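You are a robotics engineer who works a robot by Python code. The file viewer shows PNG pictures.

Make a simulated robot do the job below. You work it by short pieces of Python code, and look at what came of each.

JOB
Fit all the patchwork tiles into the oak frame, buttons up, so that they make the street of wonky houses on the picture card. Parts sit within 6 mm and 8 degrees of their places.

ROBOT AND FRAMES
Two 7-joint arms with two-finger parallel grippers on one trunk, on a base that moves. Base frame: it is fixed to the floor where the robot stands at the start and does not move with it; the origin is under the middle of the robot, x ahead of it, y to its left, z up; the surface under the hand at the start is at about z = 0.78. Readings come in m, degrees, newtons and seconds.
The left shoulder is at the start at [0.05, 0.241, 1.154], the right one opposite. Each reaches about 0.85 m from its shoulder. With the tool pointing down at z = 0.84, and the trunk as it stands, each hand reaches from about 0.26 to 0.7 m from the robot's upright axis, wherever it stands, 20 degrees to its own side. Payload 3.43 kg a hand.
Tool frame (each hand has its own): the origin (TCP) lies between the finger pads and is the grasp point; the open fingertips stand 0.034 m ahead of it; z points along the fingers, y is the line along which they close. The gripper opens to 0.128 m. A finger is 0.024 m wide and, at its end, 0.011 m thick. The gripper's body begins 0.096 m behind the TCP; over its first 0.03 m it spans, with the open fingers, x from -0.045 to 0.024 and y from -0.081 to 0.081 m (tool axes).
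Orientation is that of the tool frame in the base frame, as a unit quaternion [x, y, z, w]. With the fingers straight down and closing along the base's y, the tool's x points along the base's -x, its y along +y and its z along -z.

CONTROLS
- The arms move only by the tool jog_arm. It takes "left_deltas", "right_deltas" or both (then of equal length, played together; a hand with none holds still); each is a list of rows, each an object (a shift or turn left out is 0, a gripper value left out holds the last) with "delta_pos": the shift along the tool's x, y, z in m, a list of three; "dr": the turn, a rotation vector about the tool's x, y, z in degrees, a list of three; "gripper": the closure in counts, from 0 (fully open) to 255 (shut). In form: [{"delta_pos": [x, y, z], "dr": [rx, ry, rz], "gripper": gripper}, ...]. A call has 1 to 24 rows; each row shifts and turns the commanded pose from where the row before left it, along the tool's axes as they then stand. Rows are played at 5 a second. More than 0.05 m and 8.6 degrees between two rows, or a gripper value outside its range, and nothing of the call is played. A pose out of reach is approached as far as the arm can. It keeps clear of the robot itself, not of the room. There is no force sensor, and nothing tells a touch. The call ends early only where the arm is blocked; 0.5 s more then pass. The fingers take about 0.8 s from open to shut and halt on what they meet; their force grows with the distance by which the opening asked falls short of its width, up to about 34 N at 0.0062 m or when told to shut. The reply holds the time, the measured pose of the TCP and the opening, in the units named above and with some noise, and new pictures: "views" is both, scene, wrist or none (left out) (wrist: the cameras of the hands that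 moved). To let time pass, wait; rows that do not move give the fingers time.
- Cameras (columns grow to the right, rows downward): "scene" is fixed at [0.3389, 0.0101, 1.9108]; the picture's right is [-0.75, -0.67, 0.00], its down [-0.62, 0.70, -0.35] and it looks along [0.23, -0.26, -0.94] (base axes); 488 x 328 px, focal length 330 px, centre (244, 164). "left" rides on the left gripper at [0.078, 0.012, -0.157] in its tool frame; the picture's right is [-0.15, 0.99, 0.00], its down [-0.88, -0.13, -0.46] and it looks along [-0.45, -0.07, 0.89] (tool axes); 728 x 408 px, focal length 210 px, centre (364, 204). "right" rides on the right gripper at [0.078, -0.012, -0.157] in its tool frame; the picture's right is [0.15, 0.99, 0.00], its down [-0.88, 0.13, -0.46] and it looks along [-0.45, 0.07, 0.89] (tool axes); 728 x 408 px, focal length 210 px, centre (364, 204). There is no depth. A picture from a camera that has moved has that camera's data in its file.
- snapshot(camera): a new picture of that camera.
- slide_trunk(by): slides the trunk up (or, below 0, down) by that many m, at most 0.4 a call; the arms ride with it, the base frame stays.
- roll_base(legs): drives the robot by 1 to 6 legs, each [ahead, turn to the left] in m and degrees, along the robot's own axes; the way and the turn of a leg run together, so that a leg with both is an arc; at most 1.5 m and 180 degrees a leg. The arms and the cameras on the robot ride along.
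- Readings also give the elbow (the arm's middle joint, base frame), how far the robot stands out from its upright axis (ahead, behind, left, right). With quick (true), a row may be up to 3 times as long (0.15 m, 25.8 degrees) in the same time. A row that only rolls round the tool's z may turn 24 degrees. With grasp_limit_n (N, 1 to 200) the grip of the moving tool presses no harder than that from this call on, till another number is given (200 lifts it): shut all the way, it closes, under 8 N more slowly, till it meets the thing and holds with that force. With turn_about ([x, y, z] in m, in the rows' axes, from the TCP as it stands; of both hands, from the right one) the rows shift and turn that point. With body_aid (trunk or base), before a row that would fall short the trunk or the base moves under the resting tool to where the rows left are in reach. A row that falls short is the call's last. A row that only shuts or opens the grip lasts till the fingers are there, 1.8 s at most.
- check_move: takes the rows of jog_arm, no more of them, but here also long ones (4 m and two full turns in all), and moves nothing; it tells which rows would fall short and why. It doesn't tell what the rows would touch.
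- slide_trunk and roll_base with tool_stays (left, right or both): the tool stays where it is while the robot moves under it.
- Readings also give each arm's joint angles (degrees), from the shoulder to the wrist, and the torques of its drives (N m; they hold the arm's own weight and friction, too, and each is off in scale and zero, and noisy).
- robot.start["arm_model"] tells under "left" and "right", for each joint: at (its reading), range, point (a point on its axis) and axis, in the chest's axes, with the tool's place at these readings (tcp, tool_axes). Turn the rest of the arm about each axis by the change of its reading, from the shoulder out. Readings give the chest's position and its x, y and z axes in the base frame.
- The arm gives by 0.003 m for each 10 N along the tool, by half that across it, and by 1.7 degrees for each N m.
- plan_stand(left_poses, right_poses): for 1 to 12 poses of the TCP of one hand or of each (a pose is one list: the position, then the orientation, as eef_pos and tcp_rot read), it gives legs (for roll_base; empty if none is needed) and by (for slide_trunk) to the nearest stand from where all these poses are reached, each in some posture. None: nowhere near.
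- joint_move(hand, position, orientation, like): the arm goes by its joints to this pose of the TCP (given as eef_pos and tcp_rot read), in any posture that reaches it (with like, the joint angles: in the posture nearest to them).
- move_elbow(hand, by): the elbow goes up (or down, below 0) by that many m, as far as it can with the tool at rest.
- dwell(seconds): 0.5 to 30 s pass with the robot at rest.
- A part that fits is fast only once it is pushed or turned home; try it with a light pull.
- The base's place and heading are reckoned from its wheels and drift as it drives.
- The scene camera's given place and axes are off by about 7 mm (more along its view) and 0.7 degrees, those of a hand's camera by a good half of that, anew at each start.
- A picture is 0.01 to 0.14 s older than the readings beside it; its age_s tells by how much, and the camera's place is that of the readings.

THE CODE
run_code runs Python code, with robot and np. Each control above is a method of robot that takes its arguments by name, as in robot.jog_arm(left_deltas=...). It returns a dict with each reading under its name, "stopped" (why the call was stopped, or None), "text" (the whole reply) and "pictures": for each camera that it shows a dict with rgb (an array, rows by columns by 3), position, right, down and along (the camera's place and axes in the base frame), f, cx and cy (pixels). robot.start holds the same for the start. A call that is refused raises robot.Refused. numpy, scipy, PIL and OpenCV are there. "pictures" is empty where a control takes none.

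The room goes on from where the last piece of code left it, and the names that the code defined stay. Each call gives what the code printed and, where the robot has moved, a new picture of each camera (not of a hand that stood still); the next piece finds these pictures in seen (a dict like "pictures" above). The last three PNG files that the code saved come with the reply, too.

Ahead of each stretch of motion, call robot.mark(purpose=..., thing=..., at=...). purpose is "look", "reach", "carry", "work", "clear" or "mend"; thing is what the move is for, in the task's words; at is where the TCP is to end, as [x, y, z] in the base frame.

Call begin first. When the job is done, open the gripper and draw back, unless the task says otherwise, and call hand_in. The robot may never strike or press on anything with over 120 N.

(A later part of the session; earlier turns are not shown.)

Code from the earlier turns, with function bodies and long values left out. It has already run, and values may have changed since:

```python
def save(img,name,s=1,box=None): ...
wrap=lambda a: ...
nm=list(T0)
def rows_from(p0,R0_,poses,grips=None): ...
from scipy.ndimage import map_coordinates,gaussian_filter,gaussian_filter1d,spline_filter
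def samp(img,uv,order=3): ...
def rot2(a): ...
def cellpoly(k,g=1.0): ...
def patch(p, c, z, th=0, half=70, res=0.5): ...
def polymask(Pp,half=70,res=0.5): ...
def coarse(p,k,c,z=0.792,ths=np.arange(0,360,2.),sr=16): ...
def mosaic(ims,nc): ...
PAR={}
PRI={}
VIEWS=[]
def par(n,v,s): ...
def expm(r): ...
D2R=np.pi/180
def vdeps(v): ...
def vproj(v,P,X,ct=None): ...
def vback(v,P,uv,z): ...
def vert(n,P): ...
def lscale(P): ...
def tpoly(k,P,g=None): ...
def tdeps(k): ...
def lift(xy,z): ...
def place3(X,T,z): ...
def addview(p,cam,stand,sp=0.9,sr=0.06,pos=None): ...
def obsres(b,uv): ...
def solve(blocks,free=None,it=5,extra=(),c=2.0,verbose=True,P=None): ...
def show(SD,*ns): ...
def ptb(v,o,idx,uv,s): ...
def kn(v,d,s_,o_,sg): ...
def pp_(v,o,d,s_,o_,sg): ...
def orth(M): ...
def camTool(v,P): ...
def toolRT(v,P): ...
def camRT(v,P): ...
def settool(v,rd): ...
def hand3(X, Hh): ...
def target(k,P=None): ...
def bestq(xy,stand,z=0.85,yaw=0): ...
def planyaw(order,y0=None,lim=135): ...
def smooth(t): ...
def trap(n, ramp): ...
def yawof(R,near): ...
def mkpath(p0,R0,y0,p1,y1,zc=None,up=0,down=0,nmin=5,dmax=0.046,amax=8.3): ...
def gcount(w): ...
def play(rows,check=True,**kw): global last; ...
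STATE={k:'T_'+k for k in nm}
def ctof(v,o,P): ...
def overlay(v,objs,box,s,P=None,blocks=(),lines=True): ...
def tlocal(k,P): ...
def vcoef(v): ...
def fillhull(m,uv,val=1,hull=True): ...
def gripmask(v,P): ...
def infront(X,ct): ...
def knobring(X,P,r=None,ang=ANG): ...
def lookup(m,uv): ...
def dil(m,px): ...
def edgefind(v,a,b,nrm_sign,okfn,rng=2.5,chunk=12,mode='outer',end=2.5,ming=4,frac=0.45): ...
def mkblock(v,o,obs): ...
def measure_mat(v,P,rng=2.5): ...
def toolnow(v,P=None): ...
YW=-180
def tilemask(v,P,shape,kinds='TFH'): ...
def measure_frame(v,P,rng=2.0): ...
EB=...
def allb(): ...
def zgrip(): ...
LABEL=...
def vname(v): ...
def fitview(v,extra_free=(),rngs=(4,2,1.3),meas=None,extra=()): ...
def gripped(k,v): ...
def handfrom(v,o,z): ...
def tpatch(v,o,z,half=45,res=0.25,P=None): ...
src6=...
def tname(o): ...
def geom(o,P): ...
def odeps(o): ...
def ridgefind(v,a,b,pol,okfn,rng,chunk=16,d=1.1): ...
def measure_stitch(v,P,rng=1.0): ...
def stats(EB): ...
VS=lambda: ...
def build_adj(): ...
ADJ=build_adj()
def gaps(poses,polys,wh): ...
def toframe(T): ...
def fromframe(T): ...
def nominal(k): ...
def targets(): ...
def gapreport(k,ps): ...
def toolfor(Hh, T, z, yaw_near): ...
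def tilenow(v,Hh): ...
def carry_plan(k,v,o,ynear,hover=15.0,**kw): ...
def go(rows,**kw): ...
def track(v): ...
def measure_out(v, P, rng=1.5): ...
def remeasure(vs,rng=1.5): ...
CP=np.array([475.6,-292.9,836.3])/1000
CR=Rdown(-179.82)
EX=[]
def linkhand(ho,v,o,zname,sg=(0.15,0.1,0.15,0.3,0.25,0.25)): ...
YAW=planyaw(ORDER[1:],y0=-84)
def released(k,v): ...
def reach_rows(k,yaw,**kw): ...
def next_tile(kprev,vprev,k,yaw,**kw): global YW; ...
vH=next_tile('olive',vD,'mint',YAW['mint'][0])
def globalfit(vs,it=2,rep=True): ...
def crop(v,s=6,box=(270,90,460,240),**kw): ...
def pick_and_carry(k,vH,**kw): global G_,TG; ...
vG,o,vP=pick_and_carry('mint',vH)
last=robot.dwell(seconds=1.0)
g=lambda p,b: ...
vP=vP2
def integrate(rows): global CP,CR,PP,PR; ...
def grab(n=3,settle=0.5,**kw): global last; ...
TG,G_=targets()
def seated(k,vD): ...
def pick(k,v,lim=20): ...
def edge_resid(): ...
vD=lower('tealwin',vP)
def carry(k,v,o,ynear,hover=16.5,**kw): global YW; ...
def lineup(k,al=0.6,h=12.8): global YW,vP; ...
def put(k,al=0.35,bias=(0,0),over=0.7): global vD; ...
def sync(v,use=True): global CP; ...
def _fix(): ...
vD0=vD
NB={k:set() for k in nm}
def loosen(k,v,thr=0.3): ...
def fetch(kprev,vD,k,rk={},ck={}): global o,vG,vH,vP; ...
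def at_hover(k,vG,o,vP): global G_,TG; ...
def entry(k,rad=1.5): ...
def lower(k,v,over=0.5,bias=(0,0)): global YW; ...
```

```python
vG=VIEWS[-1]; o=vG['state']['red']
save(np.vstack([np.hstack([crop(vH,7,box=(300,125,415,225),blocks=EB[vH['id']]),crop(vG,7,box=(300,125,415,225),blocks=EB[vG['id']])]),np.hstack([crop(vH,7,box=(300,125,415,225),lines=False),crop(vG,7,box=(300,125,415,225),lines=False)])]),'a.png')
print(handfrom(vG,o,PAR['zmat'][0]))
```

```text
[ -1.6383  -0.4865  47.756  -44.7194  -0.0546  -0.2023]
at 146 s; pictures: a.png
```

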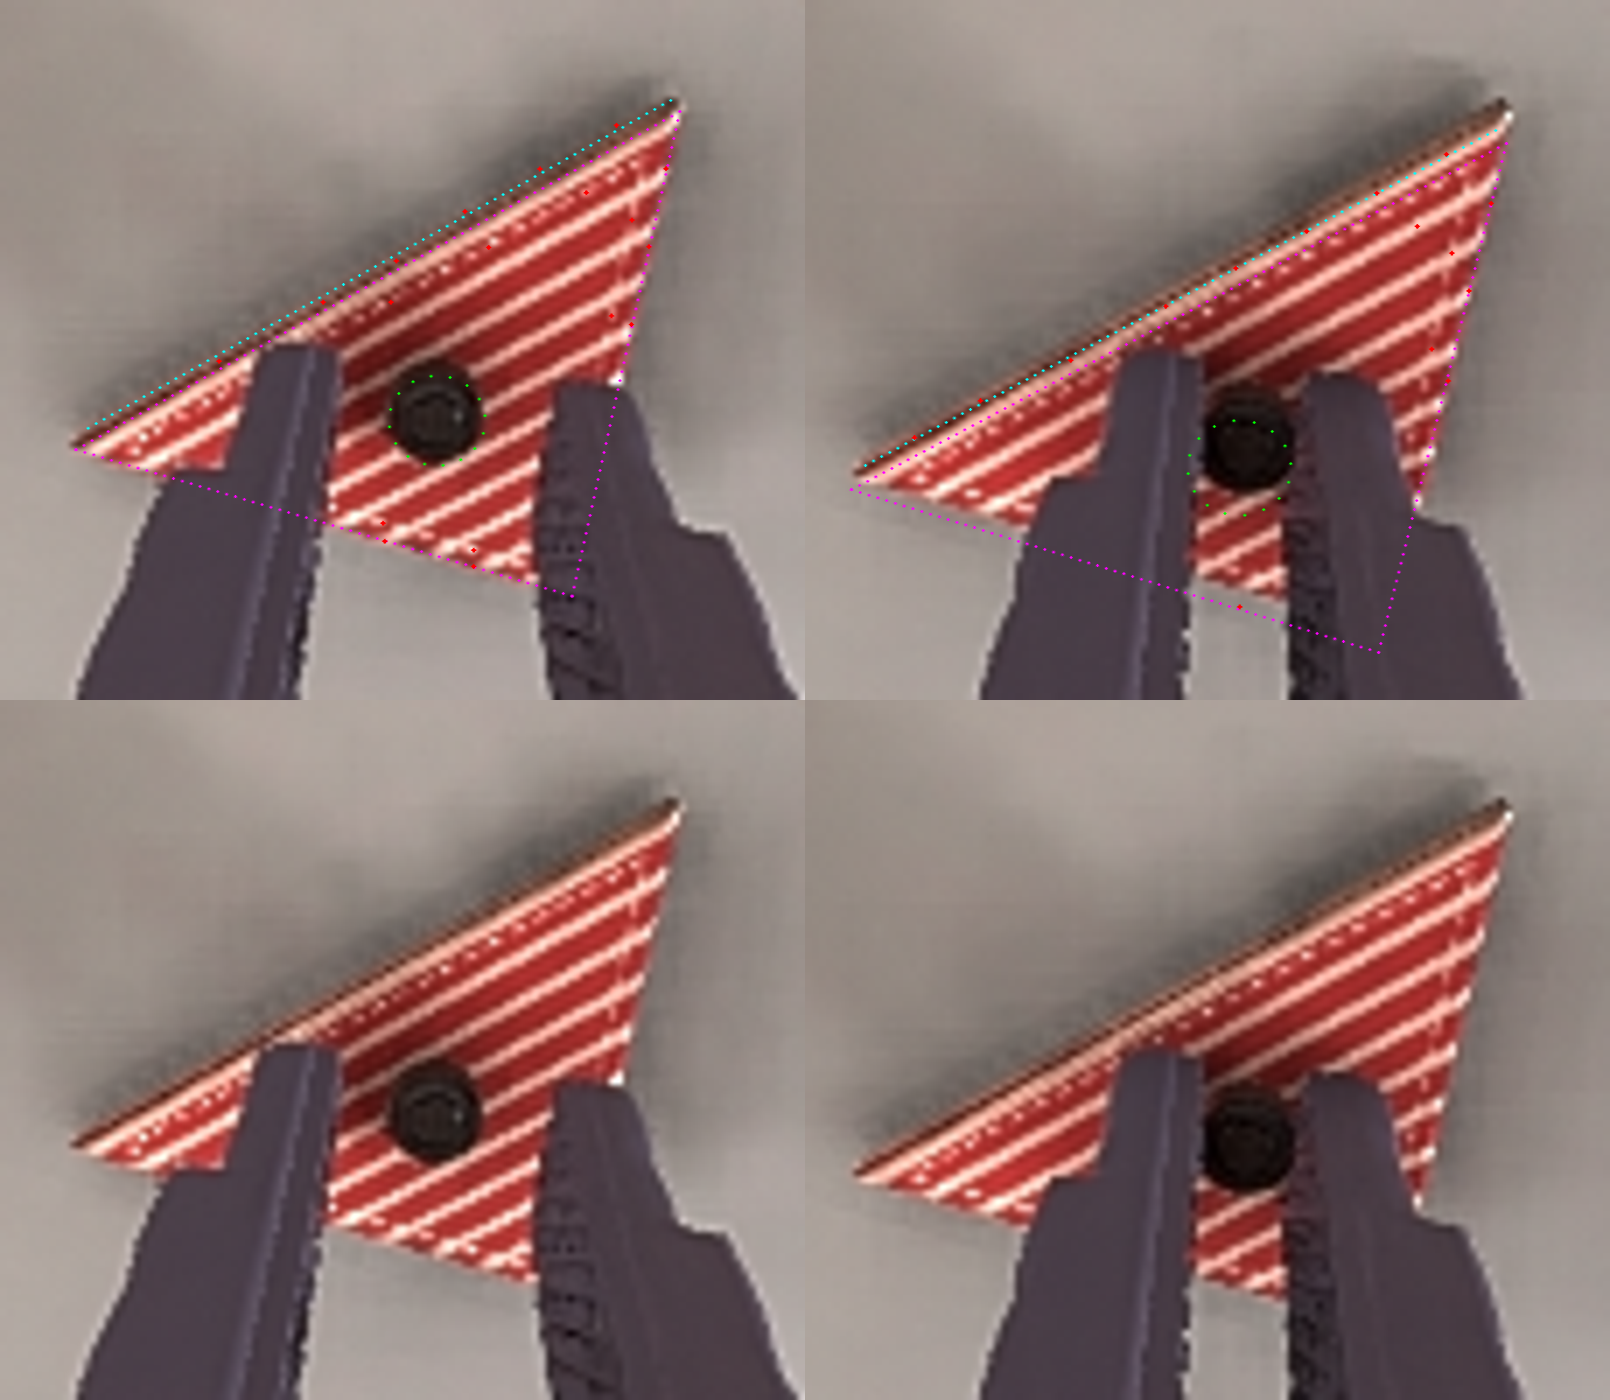

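```python
def dashfind(v,a,b,pol,okfn,rng,chunk=20,d=1.1):
    L=np.linalg.norm(b-a)
    if L<12 or L>2000: return []
    e=(b-a)/L; nr=np.array([e[1],-e[0]]); ts=np.arange(2,L-2,0.4); pts=a+ts[:,None]*e; idx=np.nonzero(okfn(pts))[0]; out=[]
    if len(idx)<25: return out
    ss=np.arange(-round(rng/0.1)-1,round(rng/0.1)+2)*0.1
    for run in np.split(idx,np.nonzero(np.diff(idx)>1)[0]+1):
        if len(run)<25: continue
        prof=samp(vcoef(v),pts[run][:,None,:]+ss[None,:,None]*nr).mean(-1); hp=prof-gaussian_filter1d(prof,3.0,axis=0)
        for ch in np.array_split(np.arange(len(run)),max(1,int(round(len(run)*0.4/chunk)))):
            G=np.sqrt((hp[ch]**2).mean(0)); i=1+G[1:-1].argmax()
            if not(G[i]>=G[i-1] and G[i]>G[i+1]) or G[i]<6 or G[i]<1.3*min(G[0],G[-1]): continue
            out.append((pts[run[ch]].mean(0)+(ss[i]+0.05*(G[i-1]-G[i+1])/(G[i-1]-2*G[i]+G[i+1]))*nr,10.0,len(ch)*0.4))
    return out
DASH={('red',0),('olive',0),('olive',2),('tealwin',1),('tealwin',3),('gstripe',1),('gstripe',3)}
code=src6[src6.index('def measure_stitch'):src6.index('def remeasure')].replace("in ridgefind(v,","in (dashfind if (tname(o),i) in DASH else ridgefind)(v,"); exec(code)
def gripped(k,v):
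    o='T_%s#%d'%(k,v['id']); T0_=PAR[STATE[k]].copy(); v['state'][k]=None
    for rng in(4,2,1.3):
        remeasure([v],rng); solve(EB[v['id']],free=[vname(v)],it=3,verbose=False)
    t,R=toolnow(v); Hh=R.T@(np.r_[T0_[:2],PAR['zmat'][0]+16]-t*1000); Ti=T0_.copy(); Ti[:2]-=R[:2,1]*(Hh[1]-0.1)
    par(o,Ti,[0.8,0.8,1.5]); v['state'][k]=o
    SD=fitview(v,[o],rngs=(1.3,1.1)); t,R=toolnow(v); T=PAR[o]
    print('tool err vs goal',np.round((t-v['goal'])*1000,2),'tile moved',np.round(T-T0_,2),'beyond centring',np.round(T-Ti,2),'sd',np.round(SD[o],2))
    return o
PAR[vname(vG)][:]=0; o=gripped('red',vG)
remeasure([v for v in VS() if v['id'] in EB and v['cam']=='right'],1.3); SD=globalfit([vG])
print(PAR[o]-PAR['T_red'],handfrom(vG,o,PAR['zmat'][0]),SD[o])
save(np.hstack([crop(vH,7,box=(300,125,415,225),blocks=EB[vH['id']]),crop(vG,7,box=(300,125,415,225),blocks=EB[vG['id']])]),'a.png')
```

```text
49 right  | T n46 0.10~0.31 | Ts n23 0.03~0.12
tool err vs goal [-1.79  0.49  0.15] tile moved [-0.21  0.6   0.62] beyond centring [-0.03 -0.15  0.62] sd [0.18 0.2  0.23]
rms 0.689 n 6272 N 604 last step 0.0154
zmat 787.25 zfl 791.29 LS [279.08 209.43] gap [0.63] fsz [280.71 210.62  19.4 ] fT [ 487.78 -559.43 -107.32] m [-0.18  0.47  2.72  0.18  0.3   0.32]
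[-0.2503  0.5381  0.6207] [  1.3517   0.2273  47.7723 -42.9612  -0.0512  -0.2083] [0.3041 0.3098 0.235 ]
at 146 s; pictures: a.png
```

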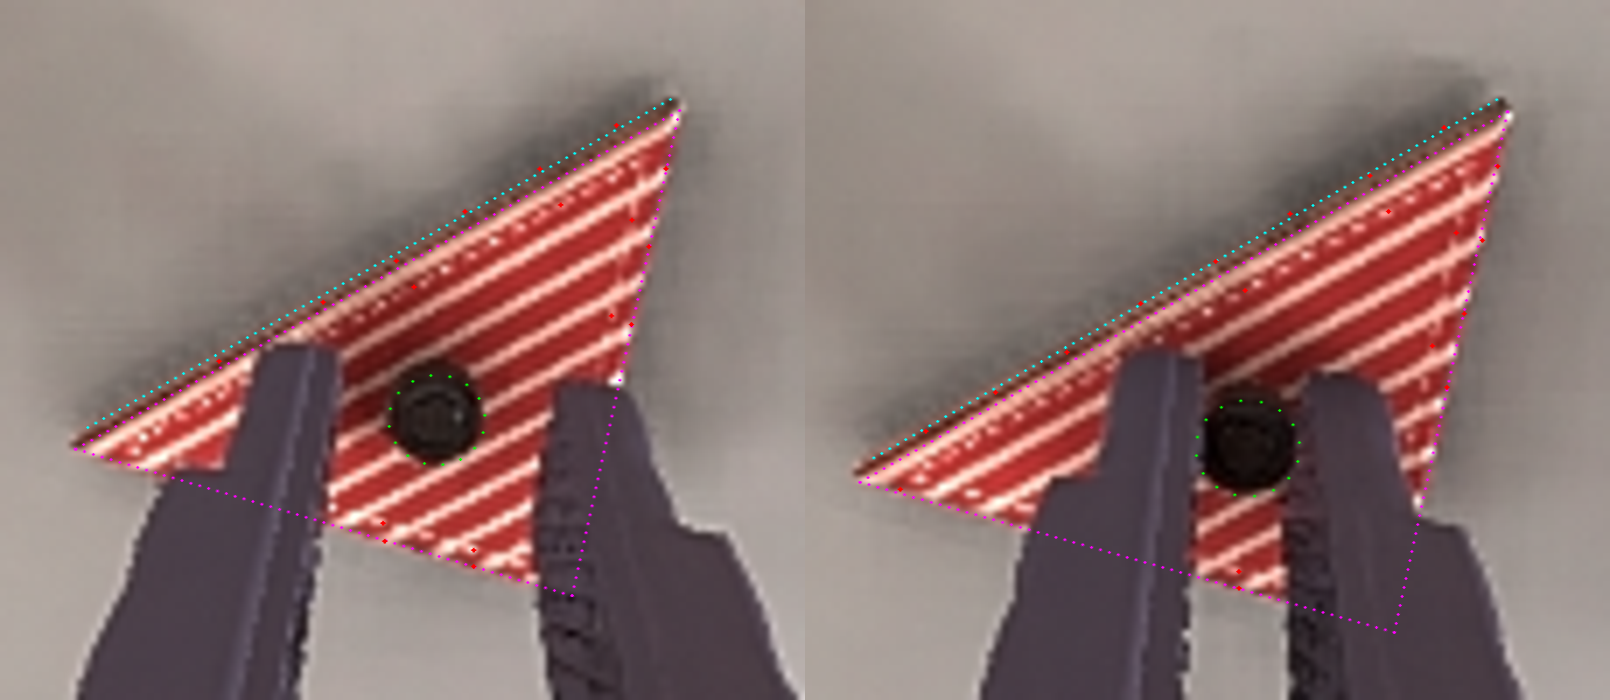

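```python
track(vG); sync(vG); TG,G_=targets()
vP=carry('red',vG,o,YAW['red'][1])
def at_hover(k,vG,o,vP):
    global TG,G_
    ho=STATE[k]; e=linkhand(ho,vG,o,'zmat' if o[0]=='T' else 'zfl')
    vP['state'][k]=ho
    for rng in(4,2,1.3):
        remeasure([vP],rng); solve([b for b in EB[vP['id']] if b['o'][0]!='H'],free=[vname(vP)],it=4,verbose=False)
    fitview(vP,[ho],rngs=(1.3,),extra=[e]); SD=globalfit([vG,vP]); track(vP); sync(vP)
    print('slip',np.round(PAR[ho]-handfrom(vG,o,PAR['zmat' if o[0]=='T' else 'zfl'][0]),2),'sd turn %.2f'%SD[ho][3])
    TG,G_=targets(); T,z,tl=tilenow(vP,PAR[ho]); print('now',toframe(T).round(2),round(z,1),'target',TG[k].round(2)); print('planned',gapreport(k,TG))
    print('placed vs even layout',{q:(TG[q]-nominal(q)).round(1).tolist() for q,o_ in STATE.items() if o_[0]=='F'})
    save(np.hstack([crop(vG,4.2,blocks=EB[vG['id']]),crop(vP,4.2,blocks=EB[vP['id']])]),'b.png')
at_hover('red',vG,o,vP)
```

```text
view 49 actual-cmd mm [-1.3   0.53 -0.48] deg [-0.   -0.21  0.17] fk-actual [0.22 0.42 0.88]
in hand [  1.35   0.23  47.77 -42.96  -0.05  -0.21] goal [ 0.5183 -0.5718  0.8556] yaw -64.46 rows 19
t 150.4 stopped None eef [0.5183, -0.5715, 0.8573] w 0.0127 q [57.2, 96.4, -72.1, 85.2, -85.5, 75.7, -127.1] elbow [0.2381, -0.492, 1.1673] chest [0.2017, 0.0593, 1.1529]
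50 right  | F n10 0.13~0.75 | Fs n64 -0.05~0.16 | H n9 0.05~0.30 | Hs n5 0.00~0.15 | frame n33 -0.04~0.18
rms 0.689 n 6400 N 616 last step 0.0101
zmat 787.27 zfl 791.29 LS [279.04 209.41] gap [0.63] fsz [280.75 210.6   19.4 ] fT [ 487.8  -559.41 -107.32] m [-0.18  0.45  2.71  0.18  0.31  0.32]
view 50 actual-cmd mm [0.09 0.08 1.19] deg [-0.19  0.16 -0.14] fk-actual [-0.92 -1.08  1.5 ]
slip [ 0.04 -0.06  0.01  0.03  0.04 -0.03] sd turn 0.24
now [ 1.73 31.81 -0.4 ] 809.0 target [ 1.54 32.02 -0.1 ]
planned yelwin 1.2/1.1, yeldoor 1.6/1.3, bstripe 1.1/1.1, cloud 1.2/1.1
placed vs even layout {'purple': [-1.0, 0.0, -0.3], 'bstripe': [-0.7, 0.1, -0.0], 'mint': [0.6, 0.6, -0.8], 'tealdoor': [1.2, 0.6, -0.4], 'brown': [0.1, -0.2, -0.2], 'yeldoor': [1.8, -0.4, -0.6], 'sun': [-0.5, -1.0, -0.0], 'tealwin': [0.6, 0.3, -0.7], 'olive': [0.1, 0.3, 1.2]}
at 151 s; pictures: scene, right, b.png
```

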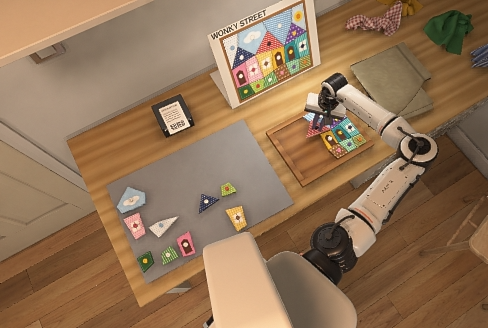

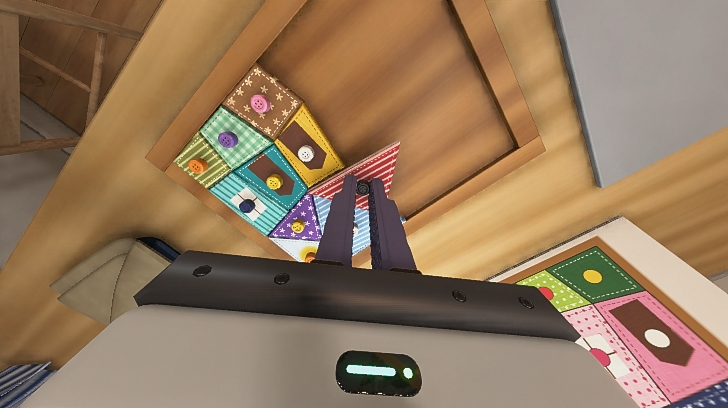

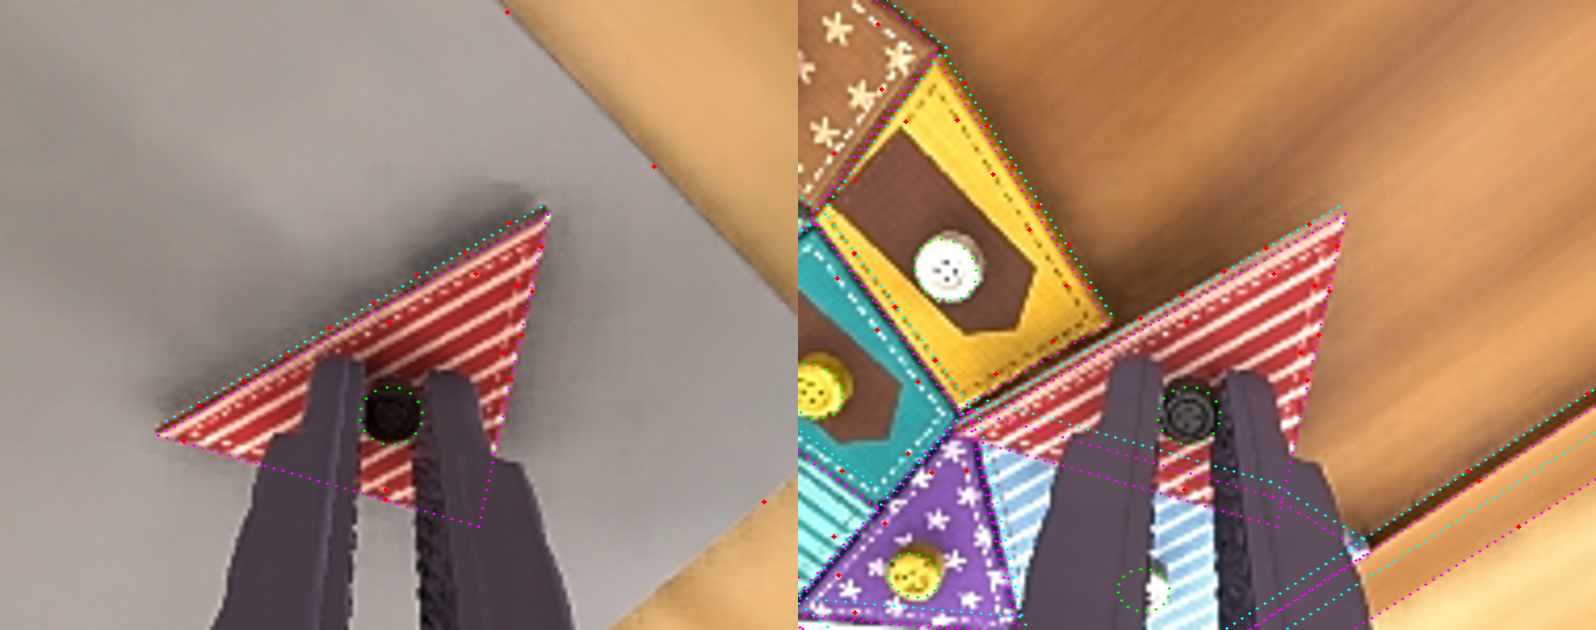

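```python
put('red',al=0.3)
```

```text
entry offset [-1.25  0.75] min gap there 1.69
lower by mm [  0.32   0.15 -17.75] turn 0.3 tilt [0.06 0.41]
t 152.3 stopped None eef [0.5182, -0.5707, 0.8404] w 0.0127 q [55.8, 95.5, -73.6, 84.4, -85.1, 72.7, -127.8] elbow [0.2419, -0.4908, 1.1662] chest [0.2016, 0.0595, 1.1529]
51 right  | F n11 0.18~0.69 | Fs n71 -0.03~0.10 | H n9 0.06~0.18 | Hs n5 0.03~0.14 | frame n33 -0.05~0.22
view 51 actual-cmd mm [-0.14 -0.16  1.16] deg [-0.15  0.05  0.04] fk-actual [-0.46 -0.68  1.69]
seated [ 1.71 31.98  0.07] err [ 0.17 -0.04  0.17] z-zfl 0.17 tilt [-0.04  0.37]
yelwin 1.2/1.0, yeldoor 1.8/1.3, bstripe 0.9/1.0, cloud 1.2/1.4
torque change [-0.3 -0.9 -0.6 -0.3  0.1  0.  -0.1]
hover dev [0.09 0.05 0.96] seat dev [-0.14 -0.16  1.16]
at 153 s; pictures: scene, right, a.png
```

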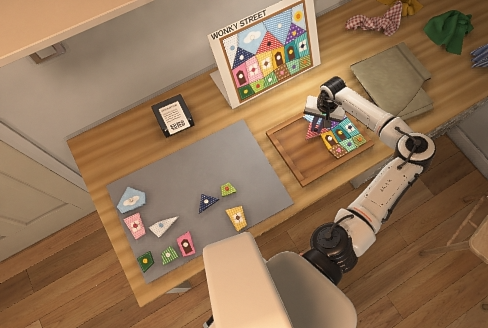

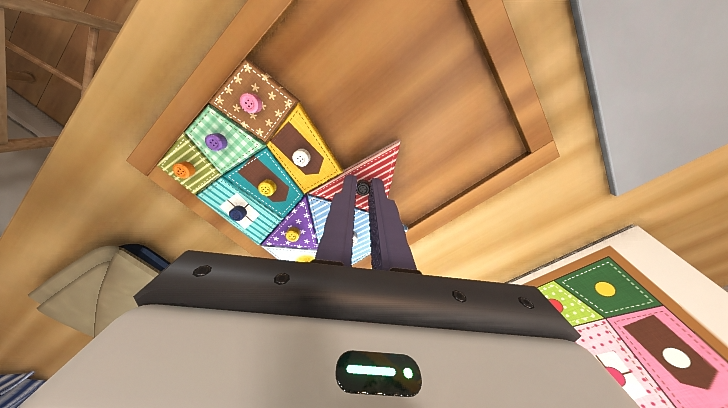

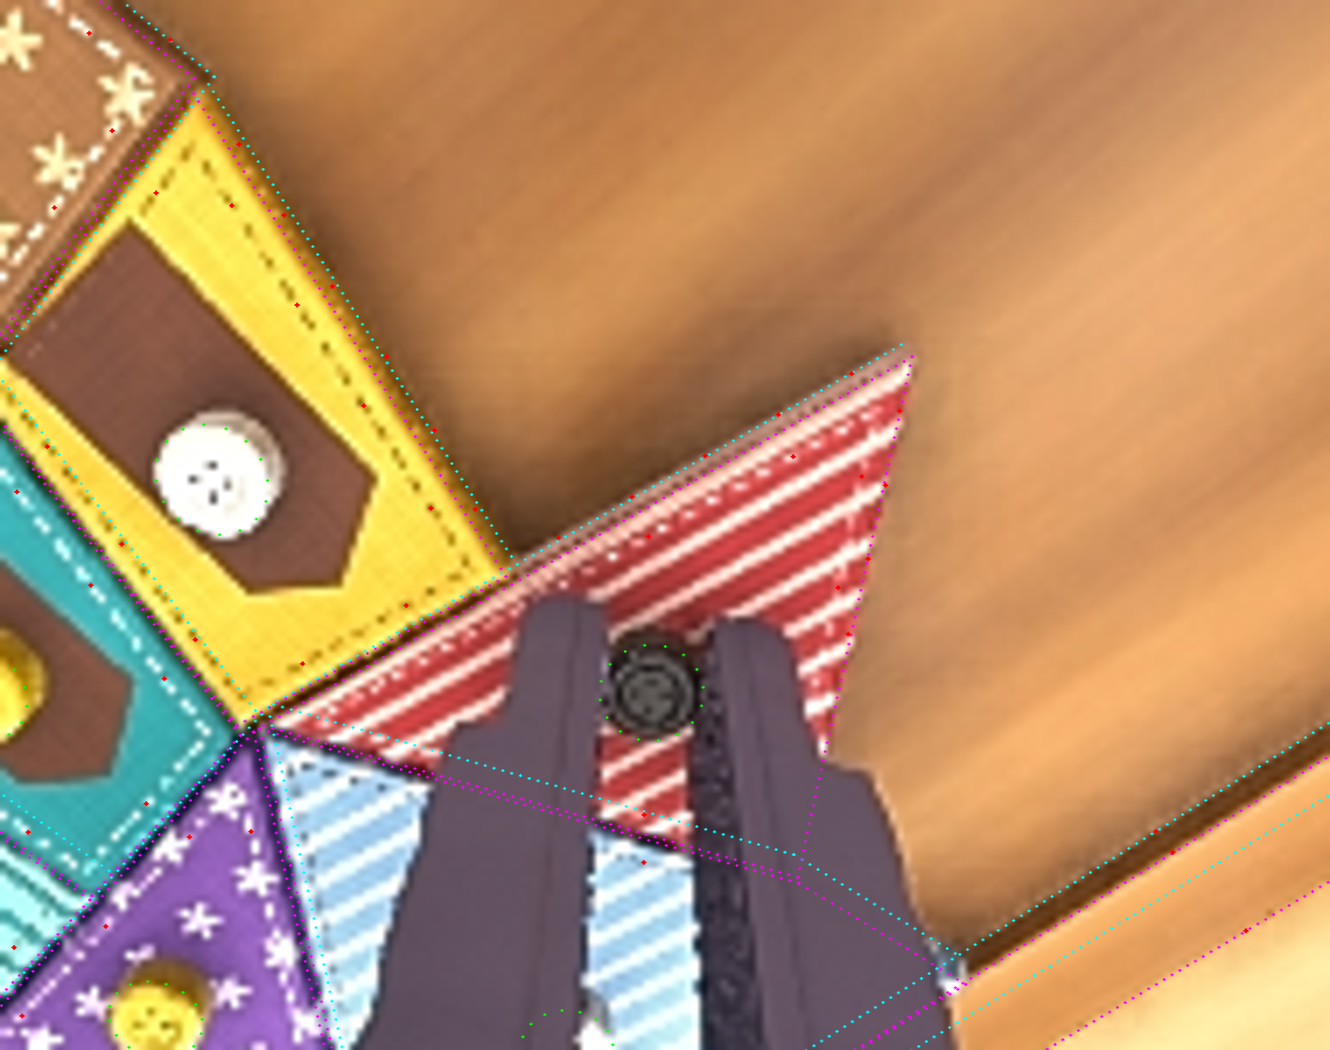

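```python
def pick_and_carry(k,vH,**kw):
    global TG,G_,vG,o
    globalfit([vH],rep=False); sync(vH)
    vG=pick(k,vH); o=gripped(k,vG); track(vG); sync(vG)
    assert 0.0115<last['right_width']<0.0145, 'grip width'
    assert np.abs(PAR[o]-PAR[vH['state'][k]])[:2].max()<3
    TG,G_=targets()
    vP=carry(k,vG,o,YAW[k][1],**kw); return vG,o,vP
YAW['gstripe']=(-72,-70); YAW['yelwin']=(-70,-63)
fetch('red',vD,'gstripe')
```

```text
rows 22 every row is in reach
t 153.5 stopped None eef [0.5188, -0.5711, 0.8383] w 0.0278 q [55.7, 95.6, -73.7, 84.4, -85.1, 72.5, -127.7] elbow [0.2419, -0.4908, 1.1662] chest [0.2017, 0.0593, 1.1528]
t 158.2 stopped None eef [0.5977, 0.1097, 0.8531] w 0.0278 q [71.9, 3.7, -81.2, 90.2, -108.0, 97.4, -24.2] elbow [0.5499, -0.1878, 1.0564] chest [0.2014, 0.0587, 1.152]
52 right  | T n51 0.10~0.20 | Ts n26 -0.05~0.10
view 52 actual-cmd mm [-0.79 -1.79 -0.33] deg [ 0.05  0.17 -0.18] fk-actual [-1.2  -0.63  1.86]
rms 0.685 n 6624 N 631 last step 0.0055
pick correction mm [  0.46   1.01 -17.86]
t 161.0 stopped None eef [0.6003, 0.1109, 0.8341] w 0.0129 q [70.5, 3.6, -82.7, 88.7, -109.5, 95.3, -25.3] elbow [0.5456, -0.1834, 1.0513] chest [0.2013, 0.0587, 1.152]
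53 right  | T n49 0.12~0.30 | Ts n30 -0.08~0.15
tool err vs goal [ 2.07 -0.85 -0.93] tile moved [ 0.99  0.18 -0.76] beyond centring [-0.64 -0.34 -0.76] sd [0.24 0.18 0.81]
view 53 actual-cmd mm [ 1.72 -1.6  -1.05] deg [-0.02  0.18 -0.23] fk-actual [-1.06 -0.79  1.51]
in hand [  1.28  -0.57  46.74 -37.93   0.18  -0.04] goal [ 0.4151 -0.5135  0.8545] yaw -69.52 rows 22
t 165.7 stopped None eef [0.414, -0.511, 0.8565] w 0.0129 q [63.5, 116.3, -86.3, 111.9, -86.6, 67.1, -115.6] elbow [0.1403, -0.4674, 1.2087] chest [0.2013, 0.0594, 1.1542]
54 right  | F n3 0.01~0.61 | Fs n7 0.05~0.15 | H n2 -0.41~0.61 | Hs n2 0.03~0.05 | frame n13 0.01~0.14
rms 0.684 n 6748 N 652 last step 0.036
zmat 787.19 zfl 791.19 LS [279.1  209.45] gap [0.62] fsz [280.84 210.63  19.4 ] fT [ 487.74 -559.41 -107.31] m [-0.22  0.42  2.73  0.18  0.31  0.32]
view 54 actual-cmd mm [-0.34  1.44  1.49] deg [0.06 0.2  0.04] fk-actual [-0.69 -0.47  0.72]
slip [-0.01 -0.04  0.    0.09  0.   -0.02] sd turn 0.76
now [-24.02 -85.12   0.19] 809.1 target [-22.93 -84.18  -0.15]
planned lime 1.4/1.4, wall0 1.2/1.1, brown 1.3/1.4, yelwin 1.2/1.3
placed vs even layout {'purple': [-1.0, 0.0, -0.3], 'bstripe': [-0.8, 0.2, -0.0], 'mint': [0.6, 0.6, -0.9], 'red': [-0.4, 0.3, -0.3], 'tealdoor': [1.2, 0.6, -0.4], 'brown': [0.1, -0.2, -0.3], 'yeldoor': [1.8, -0.4, -0.5], 'sun': [-0.6, -1.0, -0.1], 'tealwin': [0.6, 0.2, -0.5], 'olive': [0.1, 0.3, 1.1]}
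at 166 s; pictures: scene, right, b.png
```

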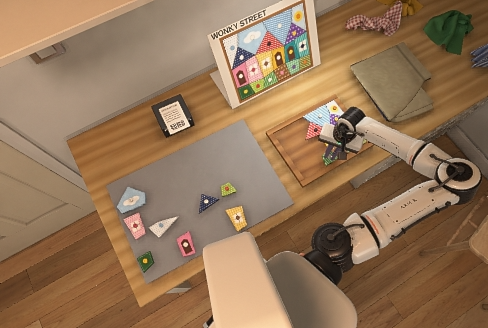

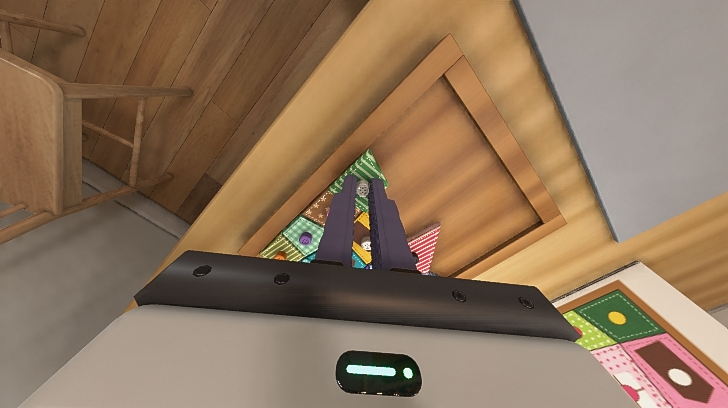

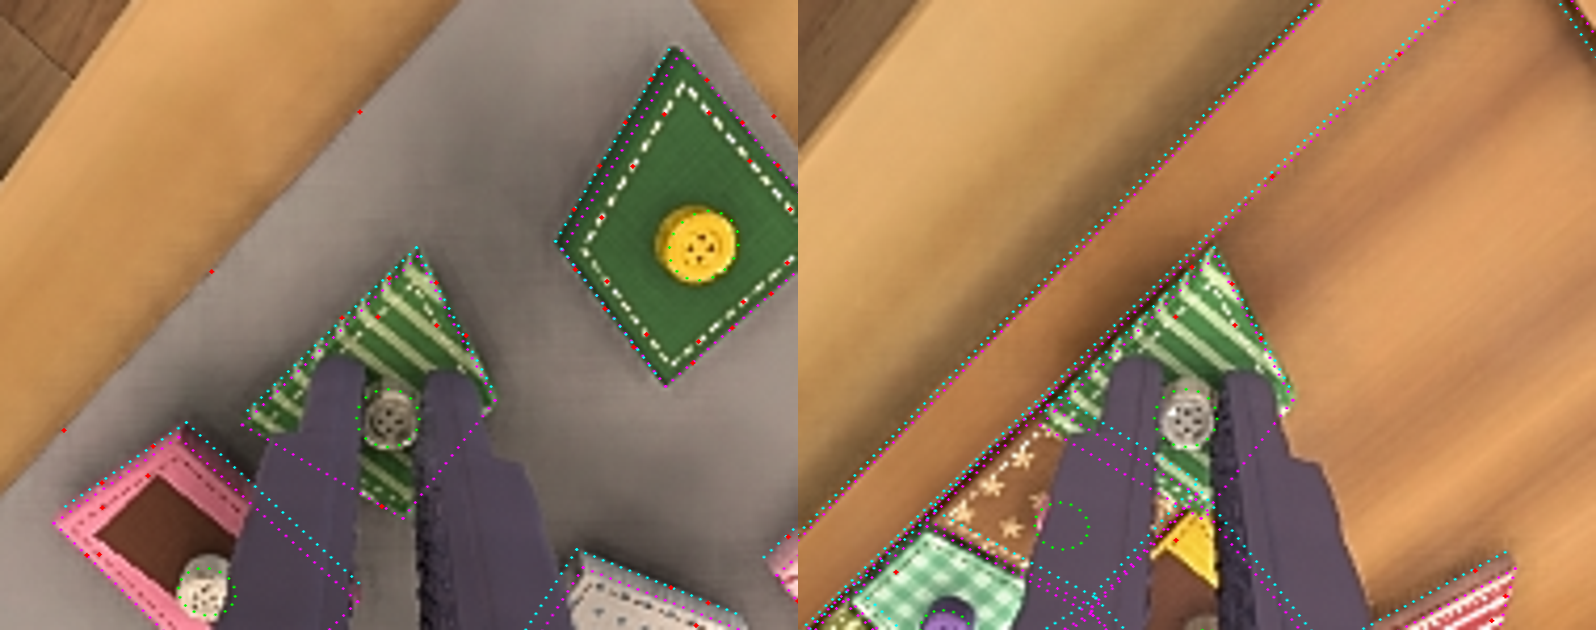

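```python
def linkgrip(o,old,v):
    def f(P):
        t,R=toolnow(v); h=R.T@(np.r_[P[o][:2],P['zmat'][0]+16]-t*1000); return np.array([(h[1]-0.13)/0.25,((P[o]-P[old])[:2]@R[:2,0])/0.35,(P[o][2]-P[old][2])/0.45])
    PRI[o][1][:]=[3,3,5]; EX.append(([o,old,vname(v),'zmat','st%d'%v['stand']],f))
linkgrip(o,'T_gstripe',vG); SD=globalfit([vH,vG,vP]); ho=STATE['gstripe']; print(PAR[ho],SD[ho],PAR[o]-PAR['T_gstripe'],SD['T_gstripe'])
TG,G_=targets(); T,z,tl=tilenow(vP,PAR[ho]); print('now',toframe(T).round(2),round(z,1),'target',TG['gstripe'].round(2))
save(np.hstack([crop(vH,9,box=(320,135,405,220),blocks=EB[vH['id']]),crop(vP,9,box=(320,135,405,220),blocks=EB[vP['id']])]),'a.png')
_gripped=gripped
def gripped(k,v):
    old=STATE[k]; o=_gripped(k,v); linkgrip(o,old,v); solve(EB[v['id']],free=[o,vname(v)],it=2,extra=EX[-1:],verbose=False); return o
```

```text
rms 0.683 n 6748 N 652 last step 0.0351
zmat 787.17 zfl 791.18 LS [279.11 209.46] gap [0.63] fsz [280.83 210.63  19.4 ] fT [ 487.76 -559.44 -107.31] m [-0.23  0.45  2.75  0.18  0.31  0.32]
[  1.2553  -0.1083  46.8109 -36.8855   0.1869  -0.0479] [0.3108 0.2064 0.5242 0.4826 0.246  0.248 ] [1.1687 0.2328 0.1833] [0.2696 0.315  0.1405]
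now [-24.35 -84.8    0.94] 809.1 target [-23.06 -83.99  -0.17]
at 166 s; pictures: a.png
```

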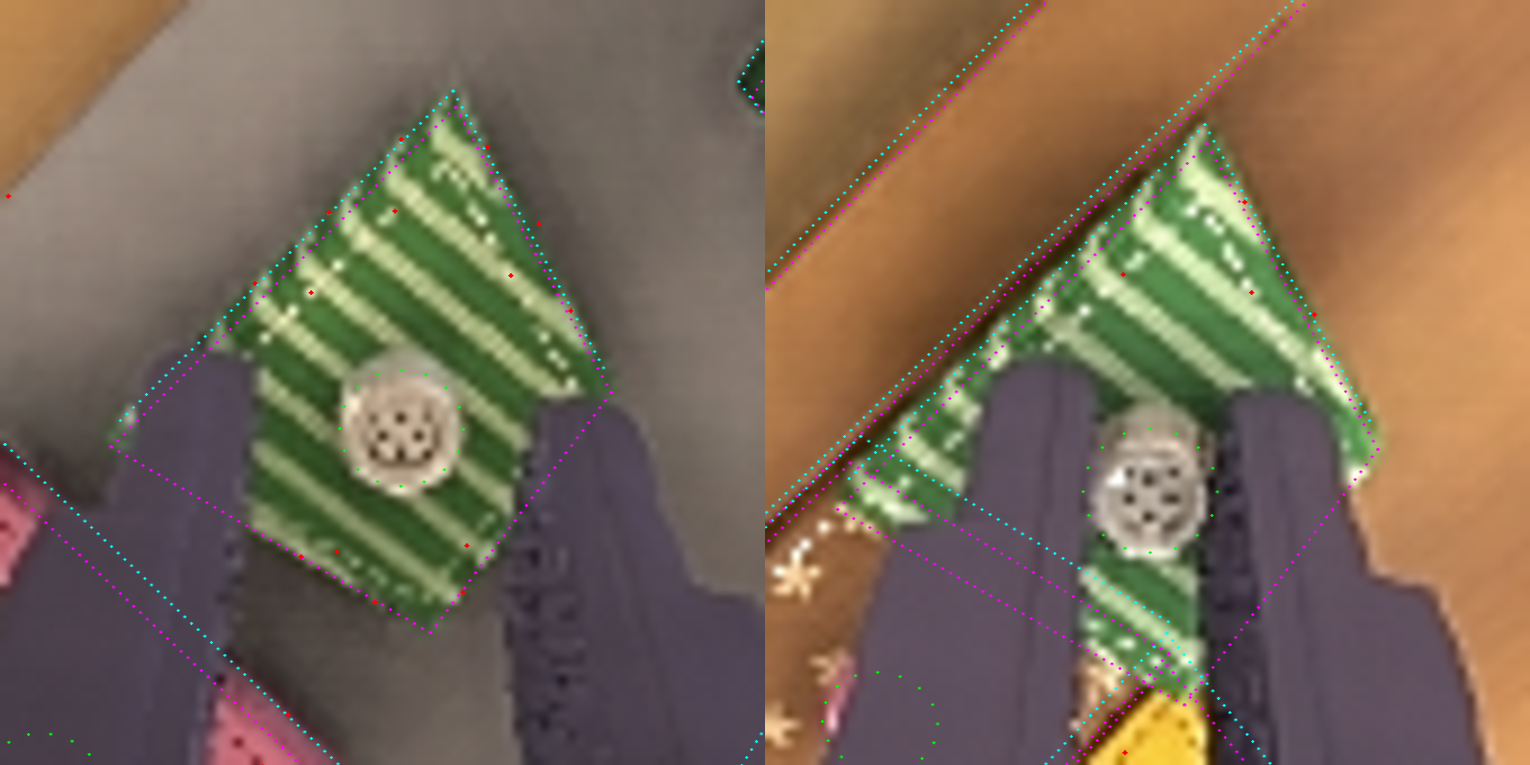

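```python
sync(vP); put('gstripe',al=0.3)
```

```text
entry offset [-1.  1.] min gap there 2.04
lower by mm [  0.18  -0.69 -17.83] turn -1.1 tilt [ 0.01 -0.08]
t 167.7 stopped None eef [0.4146, -0.5135, 0.8392] w 0.0129 q [62.5, 114.8, -88.6, 110.8, -87.5, 64.0, -114.3] elbow [0.1479, -0.4715, 1.2082] chest [0.2012, 0.0597, 1.1542]
55 right  | F n3 -0.36~0.54 | Fs n5 -0.11~0.18 | H n2 -0.17~0.55 | Hs n2 0.01~0.01 | frame n21 0.08~0.18
view 55 actual-cmd mm [ 0.14 -0.21  0.74] deg [-0.07  0.13  0.17] fk-actual [-1.73  0.07  1.31]
seated [-22.54 -83.53  -0.04] err [0.52 0.46 0.13] z-zfl -0.33 tilt [-0.05  0.05]
lime 1.9/1.8, wall0 1.6/1.6, brown 0.6/0.8, yelwin 0.8/1.0
torque change [-0.4 -0.4 -0.8 -0.  -0.1  0.  -0. ]
hover dev [-0.29  1.12  1.21] seat dev [ 0.14 -0.21  0.74]
at 168 s; pictures: scene, right, a.png
```

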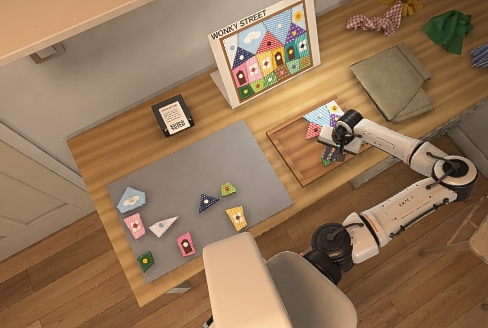

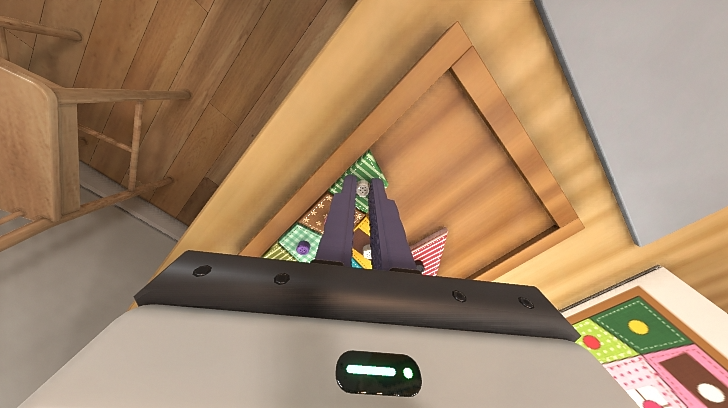

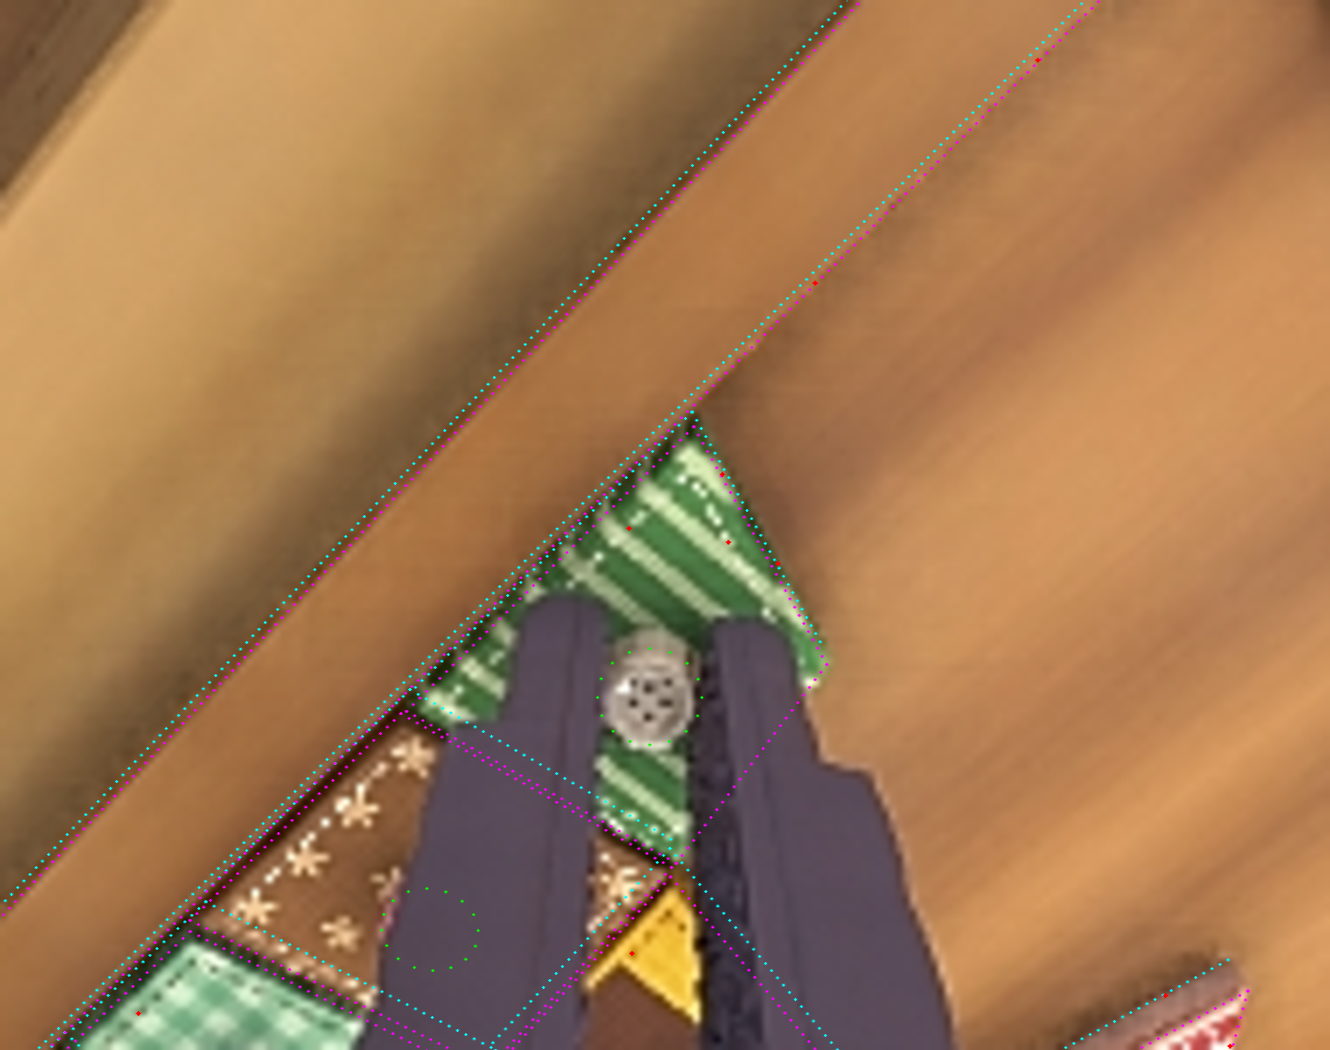

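```python
fetch('gstripe',vD,'yelwin')
```

```text
rows 13 every row is in reach
t 169.0 stopped None eef [0.4151, -0.5137, 0.8369] w 0.0276 q [62.4, 114.7, -88.7, 110.8, -87.6, 63.9, -114.3] elbow [0.1497, -0.4729, 1.2056] chest [0.2012, 0.0595, 1.1541]
t 172.0 stopped None eef [0.5105, -0.1329, 0.8525] w 0.0276 q [64.6, 53.7, -77.8, 134.4, -106.7, 94.3, -32.0] elbow [0.4344, -0.4223, 1.0723] chest [0.2012, 0.0594, 1.154]
56 right  | T n90 0.06~0.33 | Ts n52 0.05~0.12
view 56 actual-cmd mm [-0.43 -0.87 -1.53] deg [ 0.   -0.14  0.01] fk-actual [-1.23 -0.04  1.75]
rms 0.687 n 6941 N 667 last step 0.0037
pick correction mm [  0.28   0.48 -17.12]
t 174.6 stopped None eef [0.5124, -0.1311, 0.8361] w 0.013 q [62.8, 53.4, -79.1, 133.2, -109.4, 92.7, -32.7] elbow [0.4268, -0.4189, 1.0634] chest [0.2012, 0.0594, 1.154]
57 right  | T n82 0.05~0.33 | Ts n47 0.05~0.15
tool err vs goal [1.13 0.19 0.57] tile moved [ 0.77  0.15 -0.01] beyond centring [-0.41 -0.28 -0.01] sd [0.13 0.13 0.22]
view 57 actual-cmd mm [ 0.94 -0.17 -0.06] deg [-0.01 -0.09  0.06] fk-actual [-1.03 -0.38  1.68]
in hand [  0.13  -0.36  48.26 -44.57  -0.08   0.04] goal [ 0.4714 -0.531   0.8559] yaw -63.02 rows 16
t 178.1 stopped None eef [0.4687, -0.5314, 0.8569] w 0.013 q [61.4, 106.3, -80.6, 101.5, -85.9, 70.7, -122.1] elbow [0.1882, -0.4851, 1.1893] chest [0.202, 0.0586, 1.1558]
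58 right  | F n3 0.69~1.03 | Fs n44 -0.05~0.15 | H n5 0.08~0.12 | Hs n5 0.03~0.05 | frame n29 -0.04~0.17
rms 0.69 n 7179 N 688 last step 0.0085
zmat 787.14 zfl 791.13 LS [279.24 209.57] gap [0.64] fsz [280.84 210.63  19.42] fT [ 487.75 -559.51 -107.3 ] m [-0.27  0.51  2.79  0.18  0.31  0.31]
view 58 actual-cmd mm [-1.2  -0.51  0.43] deg [-0.1  -0.05 -0.2 ] fk-actual [ 0.25 -0.84  1.27]
slip [ 0.05 -0.01  0.01  0.03  0.02 -0.02] sd turn 0.20
now [-21.49 -25.29  -0.4 ] 808.1 target [-22.14 -24.44  -0.44]
planned gstripe 1.3/1.1, pinkwin 1.4/1.6, yeldoor 2.0/2.1, red 1.2/1.1
placed vs even layout {'purple': [-1.0, 0.0, -0.3], 'bstripe': [-0.8, 0.2, 0.1], 'mint': [0.6, 0.6, -0.9], 'red': [-0.4, 0.2, -0.4], 'tealdoor': [1.2, 0.6, -0.4], 'brown': [0.1, -0.2, -0.3], 'yeldoor': [1.8, -0.4, -0.5], 'gstripe': [0.4, 0.1, -0.6], 'sun': [-0.5, -1.0, -0.0], 'tealwin': [0.6, 0.2, -0.5], 'olive': [0.1, 0.2, 1.0]}
at 179 s; pictures: scene, right, b.png
```

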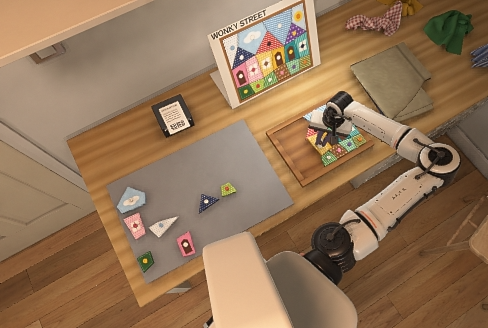

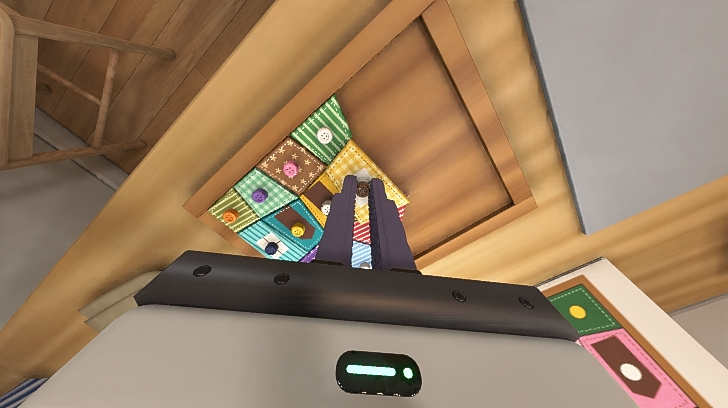

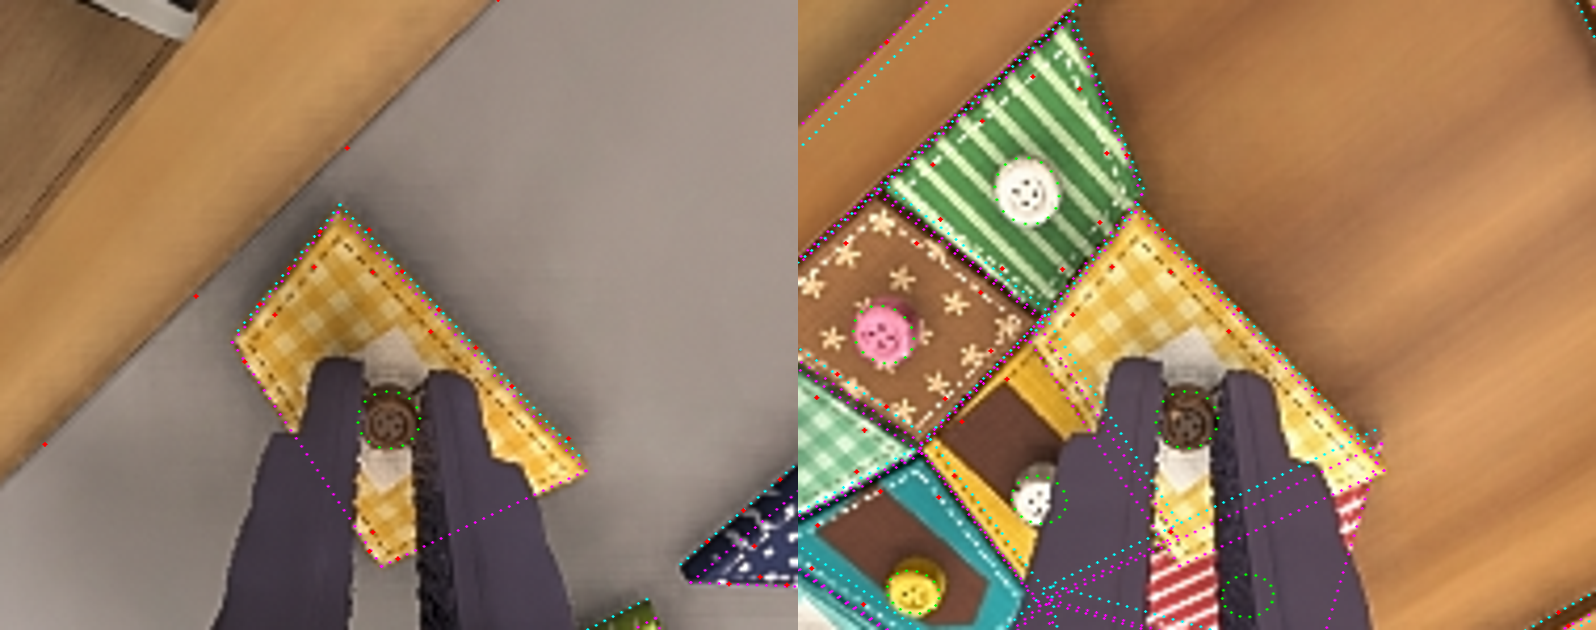

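```python
_entry=entry; RAD=3.0
def entry(k): return _entry(k,RAD)
put('yelwin',al=0.3)
```

```text
entry offset [-3.  0.] min gap there 1.62
lower by mm [  0.33   0.05 -17.39] turn -0.03 tilt [0.01 0.1 ]
t 180.0 stopped None eef [0.4713, -0.5288, 0.8392] w 0.013 q [60.1, 104.9, -82.3, 100.5, -86.2, 67.7, -121.8] elbow [0.1952, -0.4854, 1.1882] chest [0.2009, 0.0605, 1.1556]
59 right  | F n3 -0.58~0.86 | Fs n46 -0.01~0.08 | H n6 -0.13~0.19 | Hs n5 0.02~0.04 | frame n30 -0.06~0.17
view 59 actual-cmd mm [0.64 0.66 0.75] deg [-0.02 -0.09 -0.16] fk-actual [-1.09  0.08  0.86]
seated [-23.25 -23.78  -0.4 ] err [-1.1   0.66  0.04] z-zfl -0.06 tilt [-0.02  0.02]
gstripe 2.1/2.0, pinkwin 0.4/0.5, yeldoor 3.1/3.3, red 0.7/0.7
torque change [-1.3 -0.2 -1.8 -1.5 -0.5 -0.1 -0.1]
hover dev [-0.96 -0.46  0.34] seat dev [0.64 0.66 0.75]
at 181 s; pictures: scene, right, a.png
```

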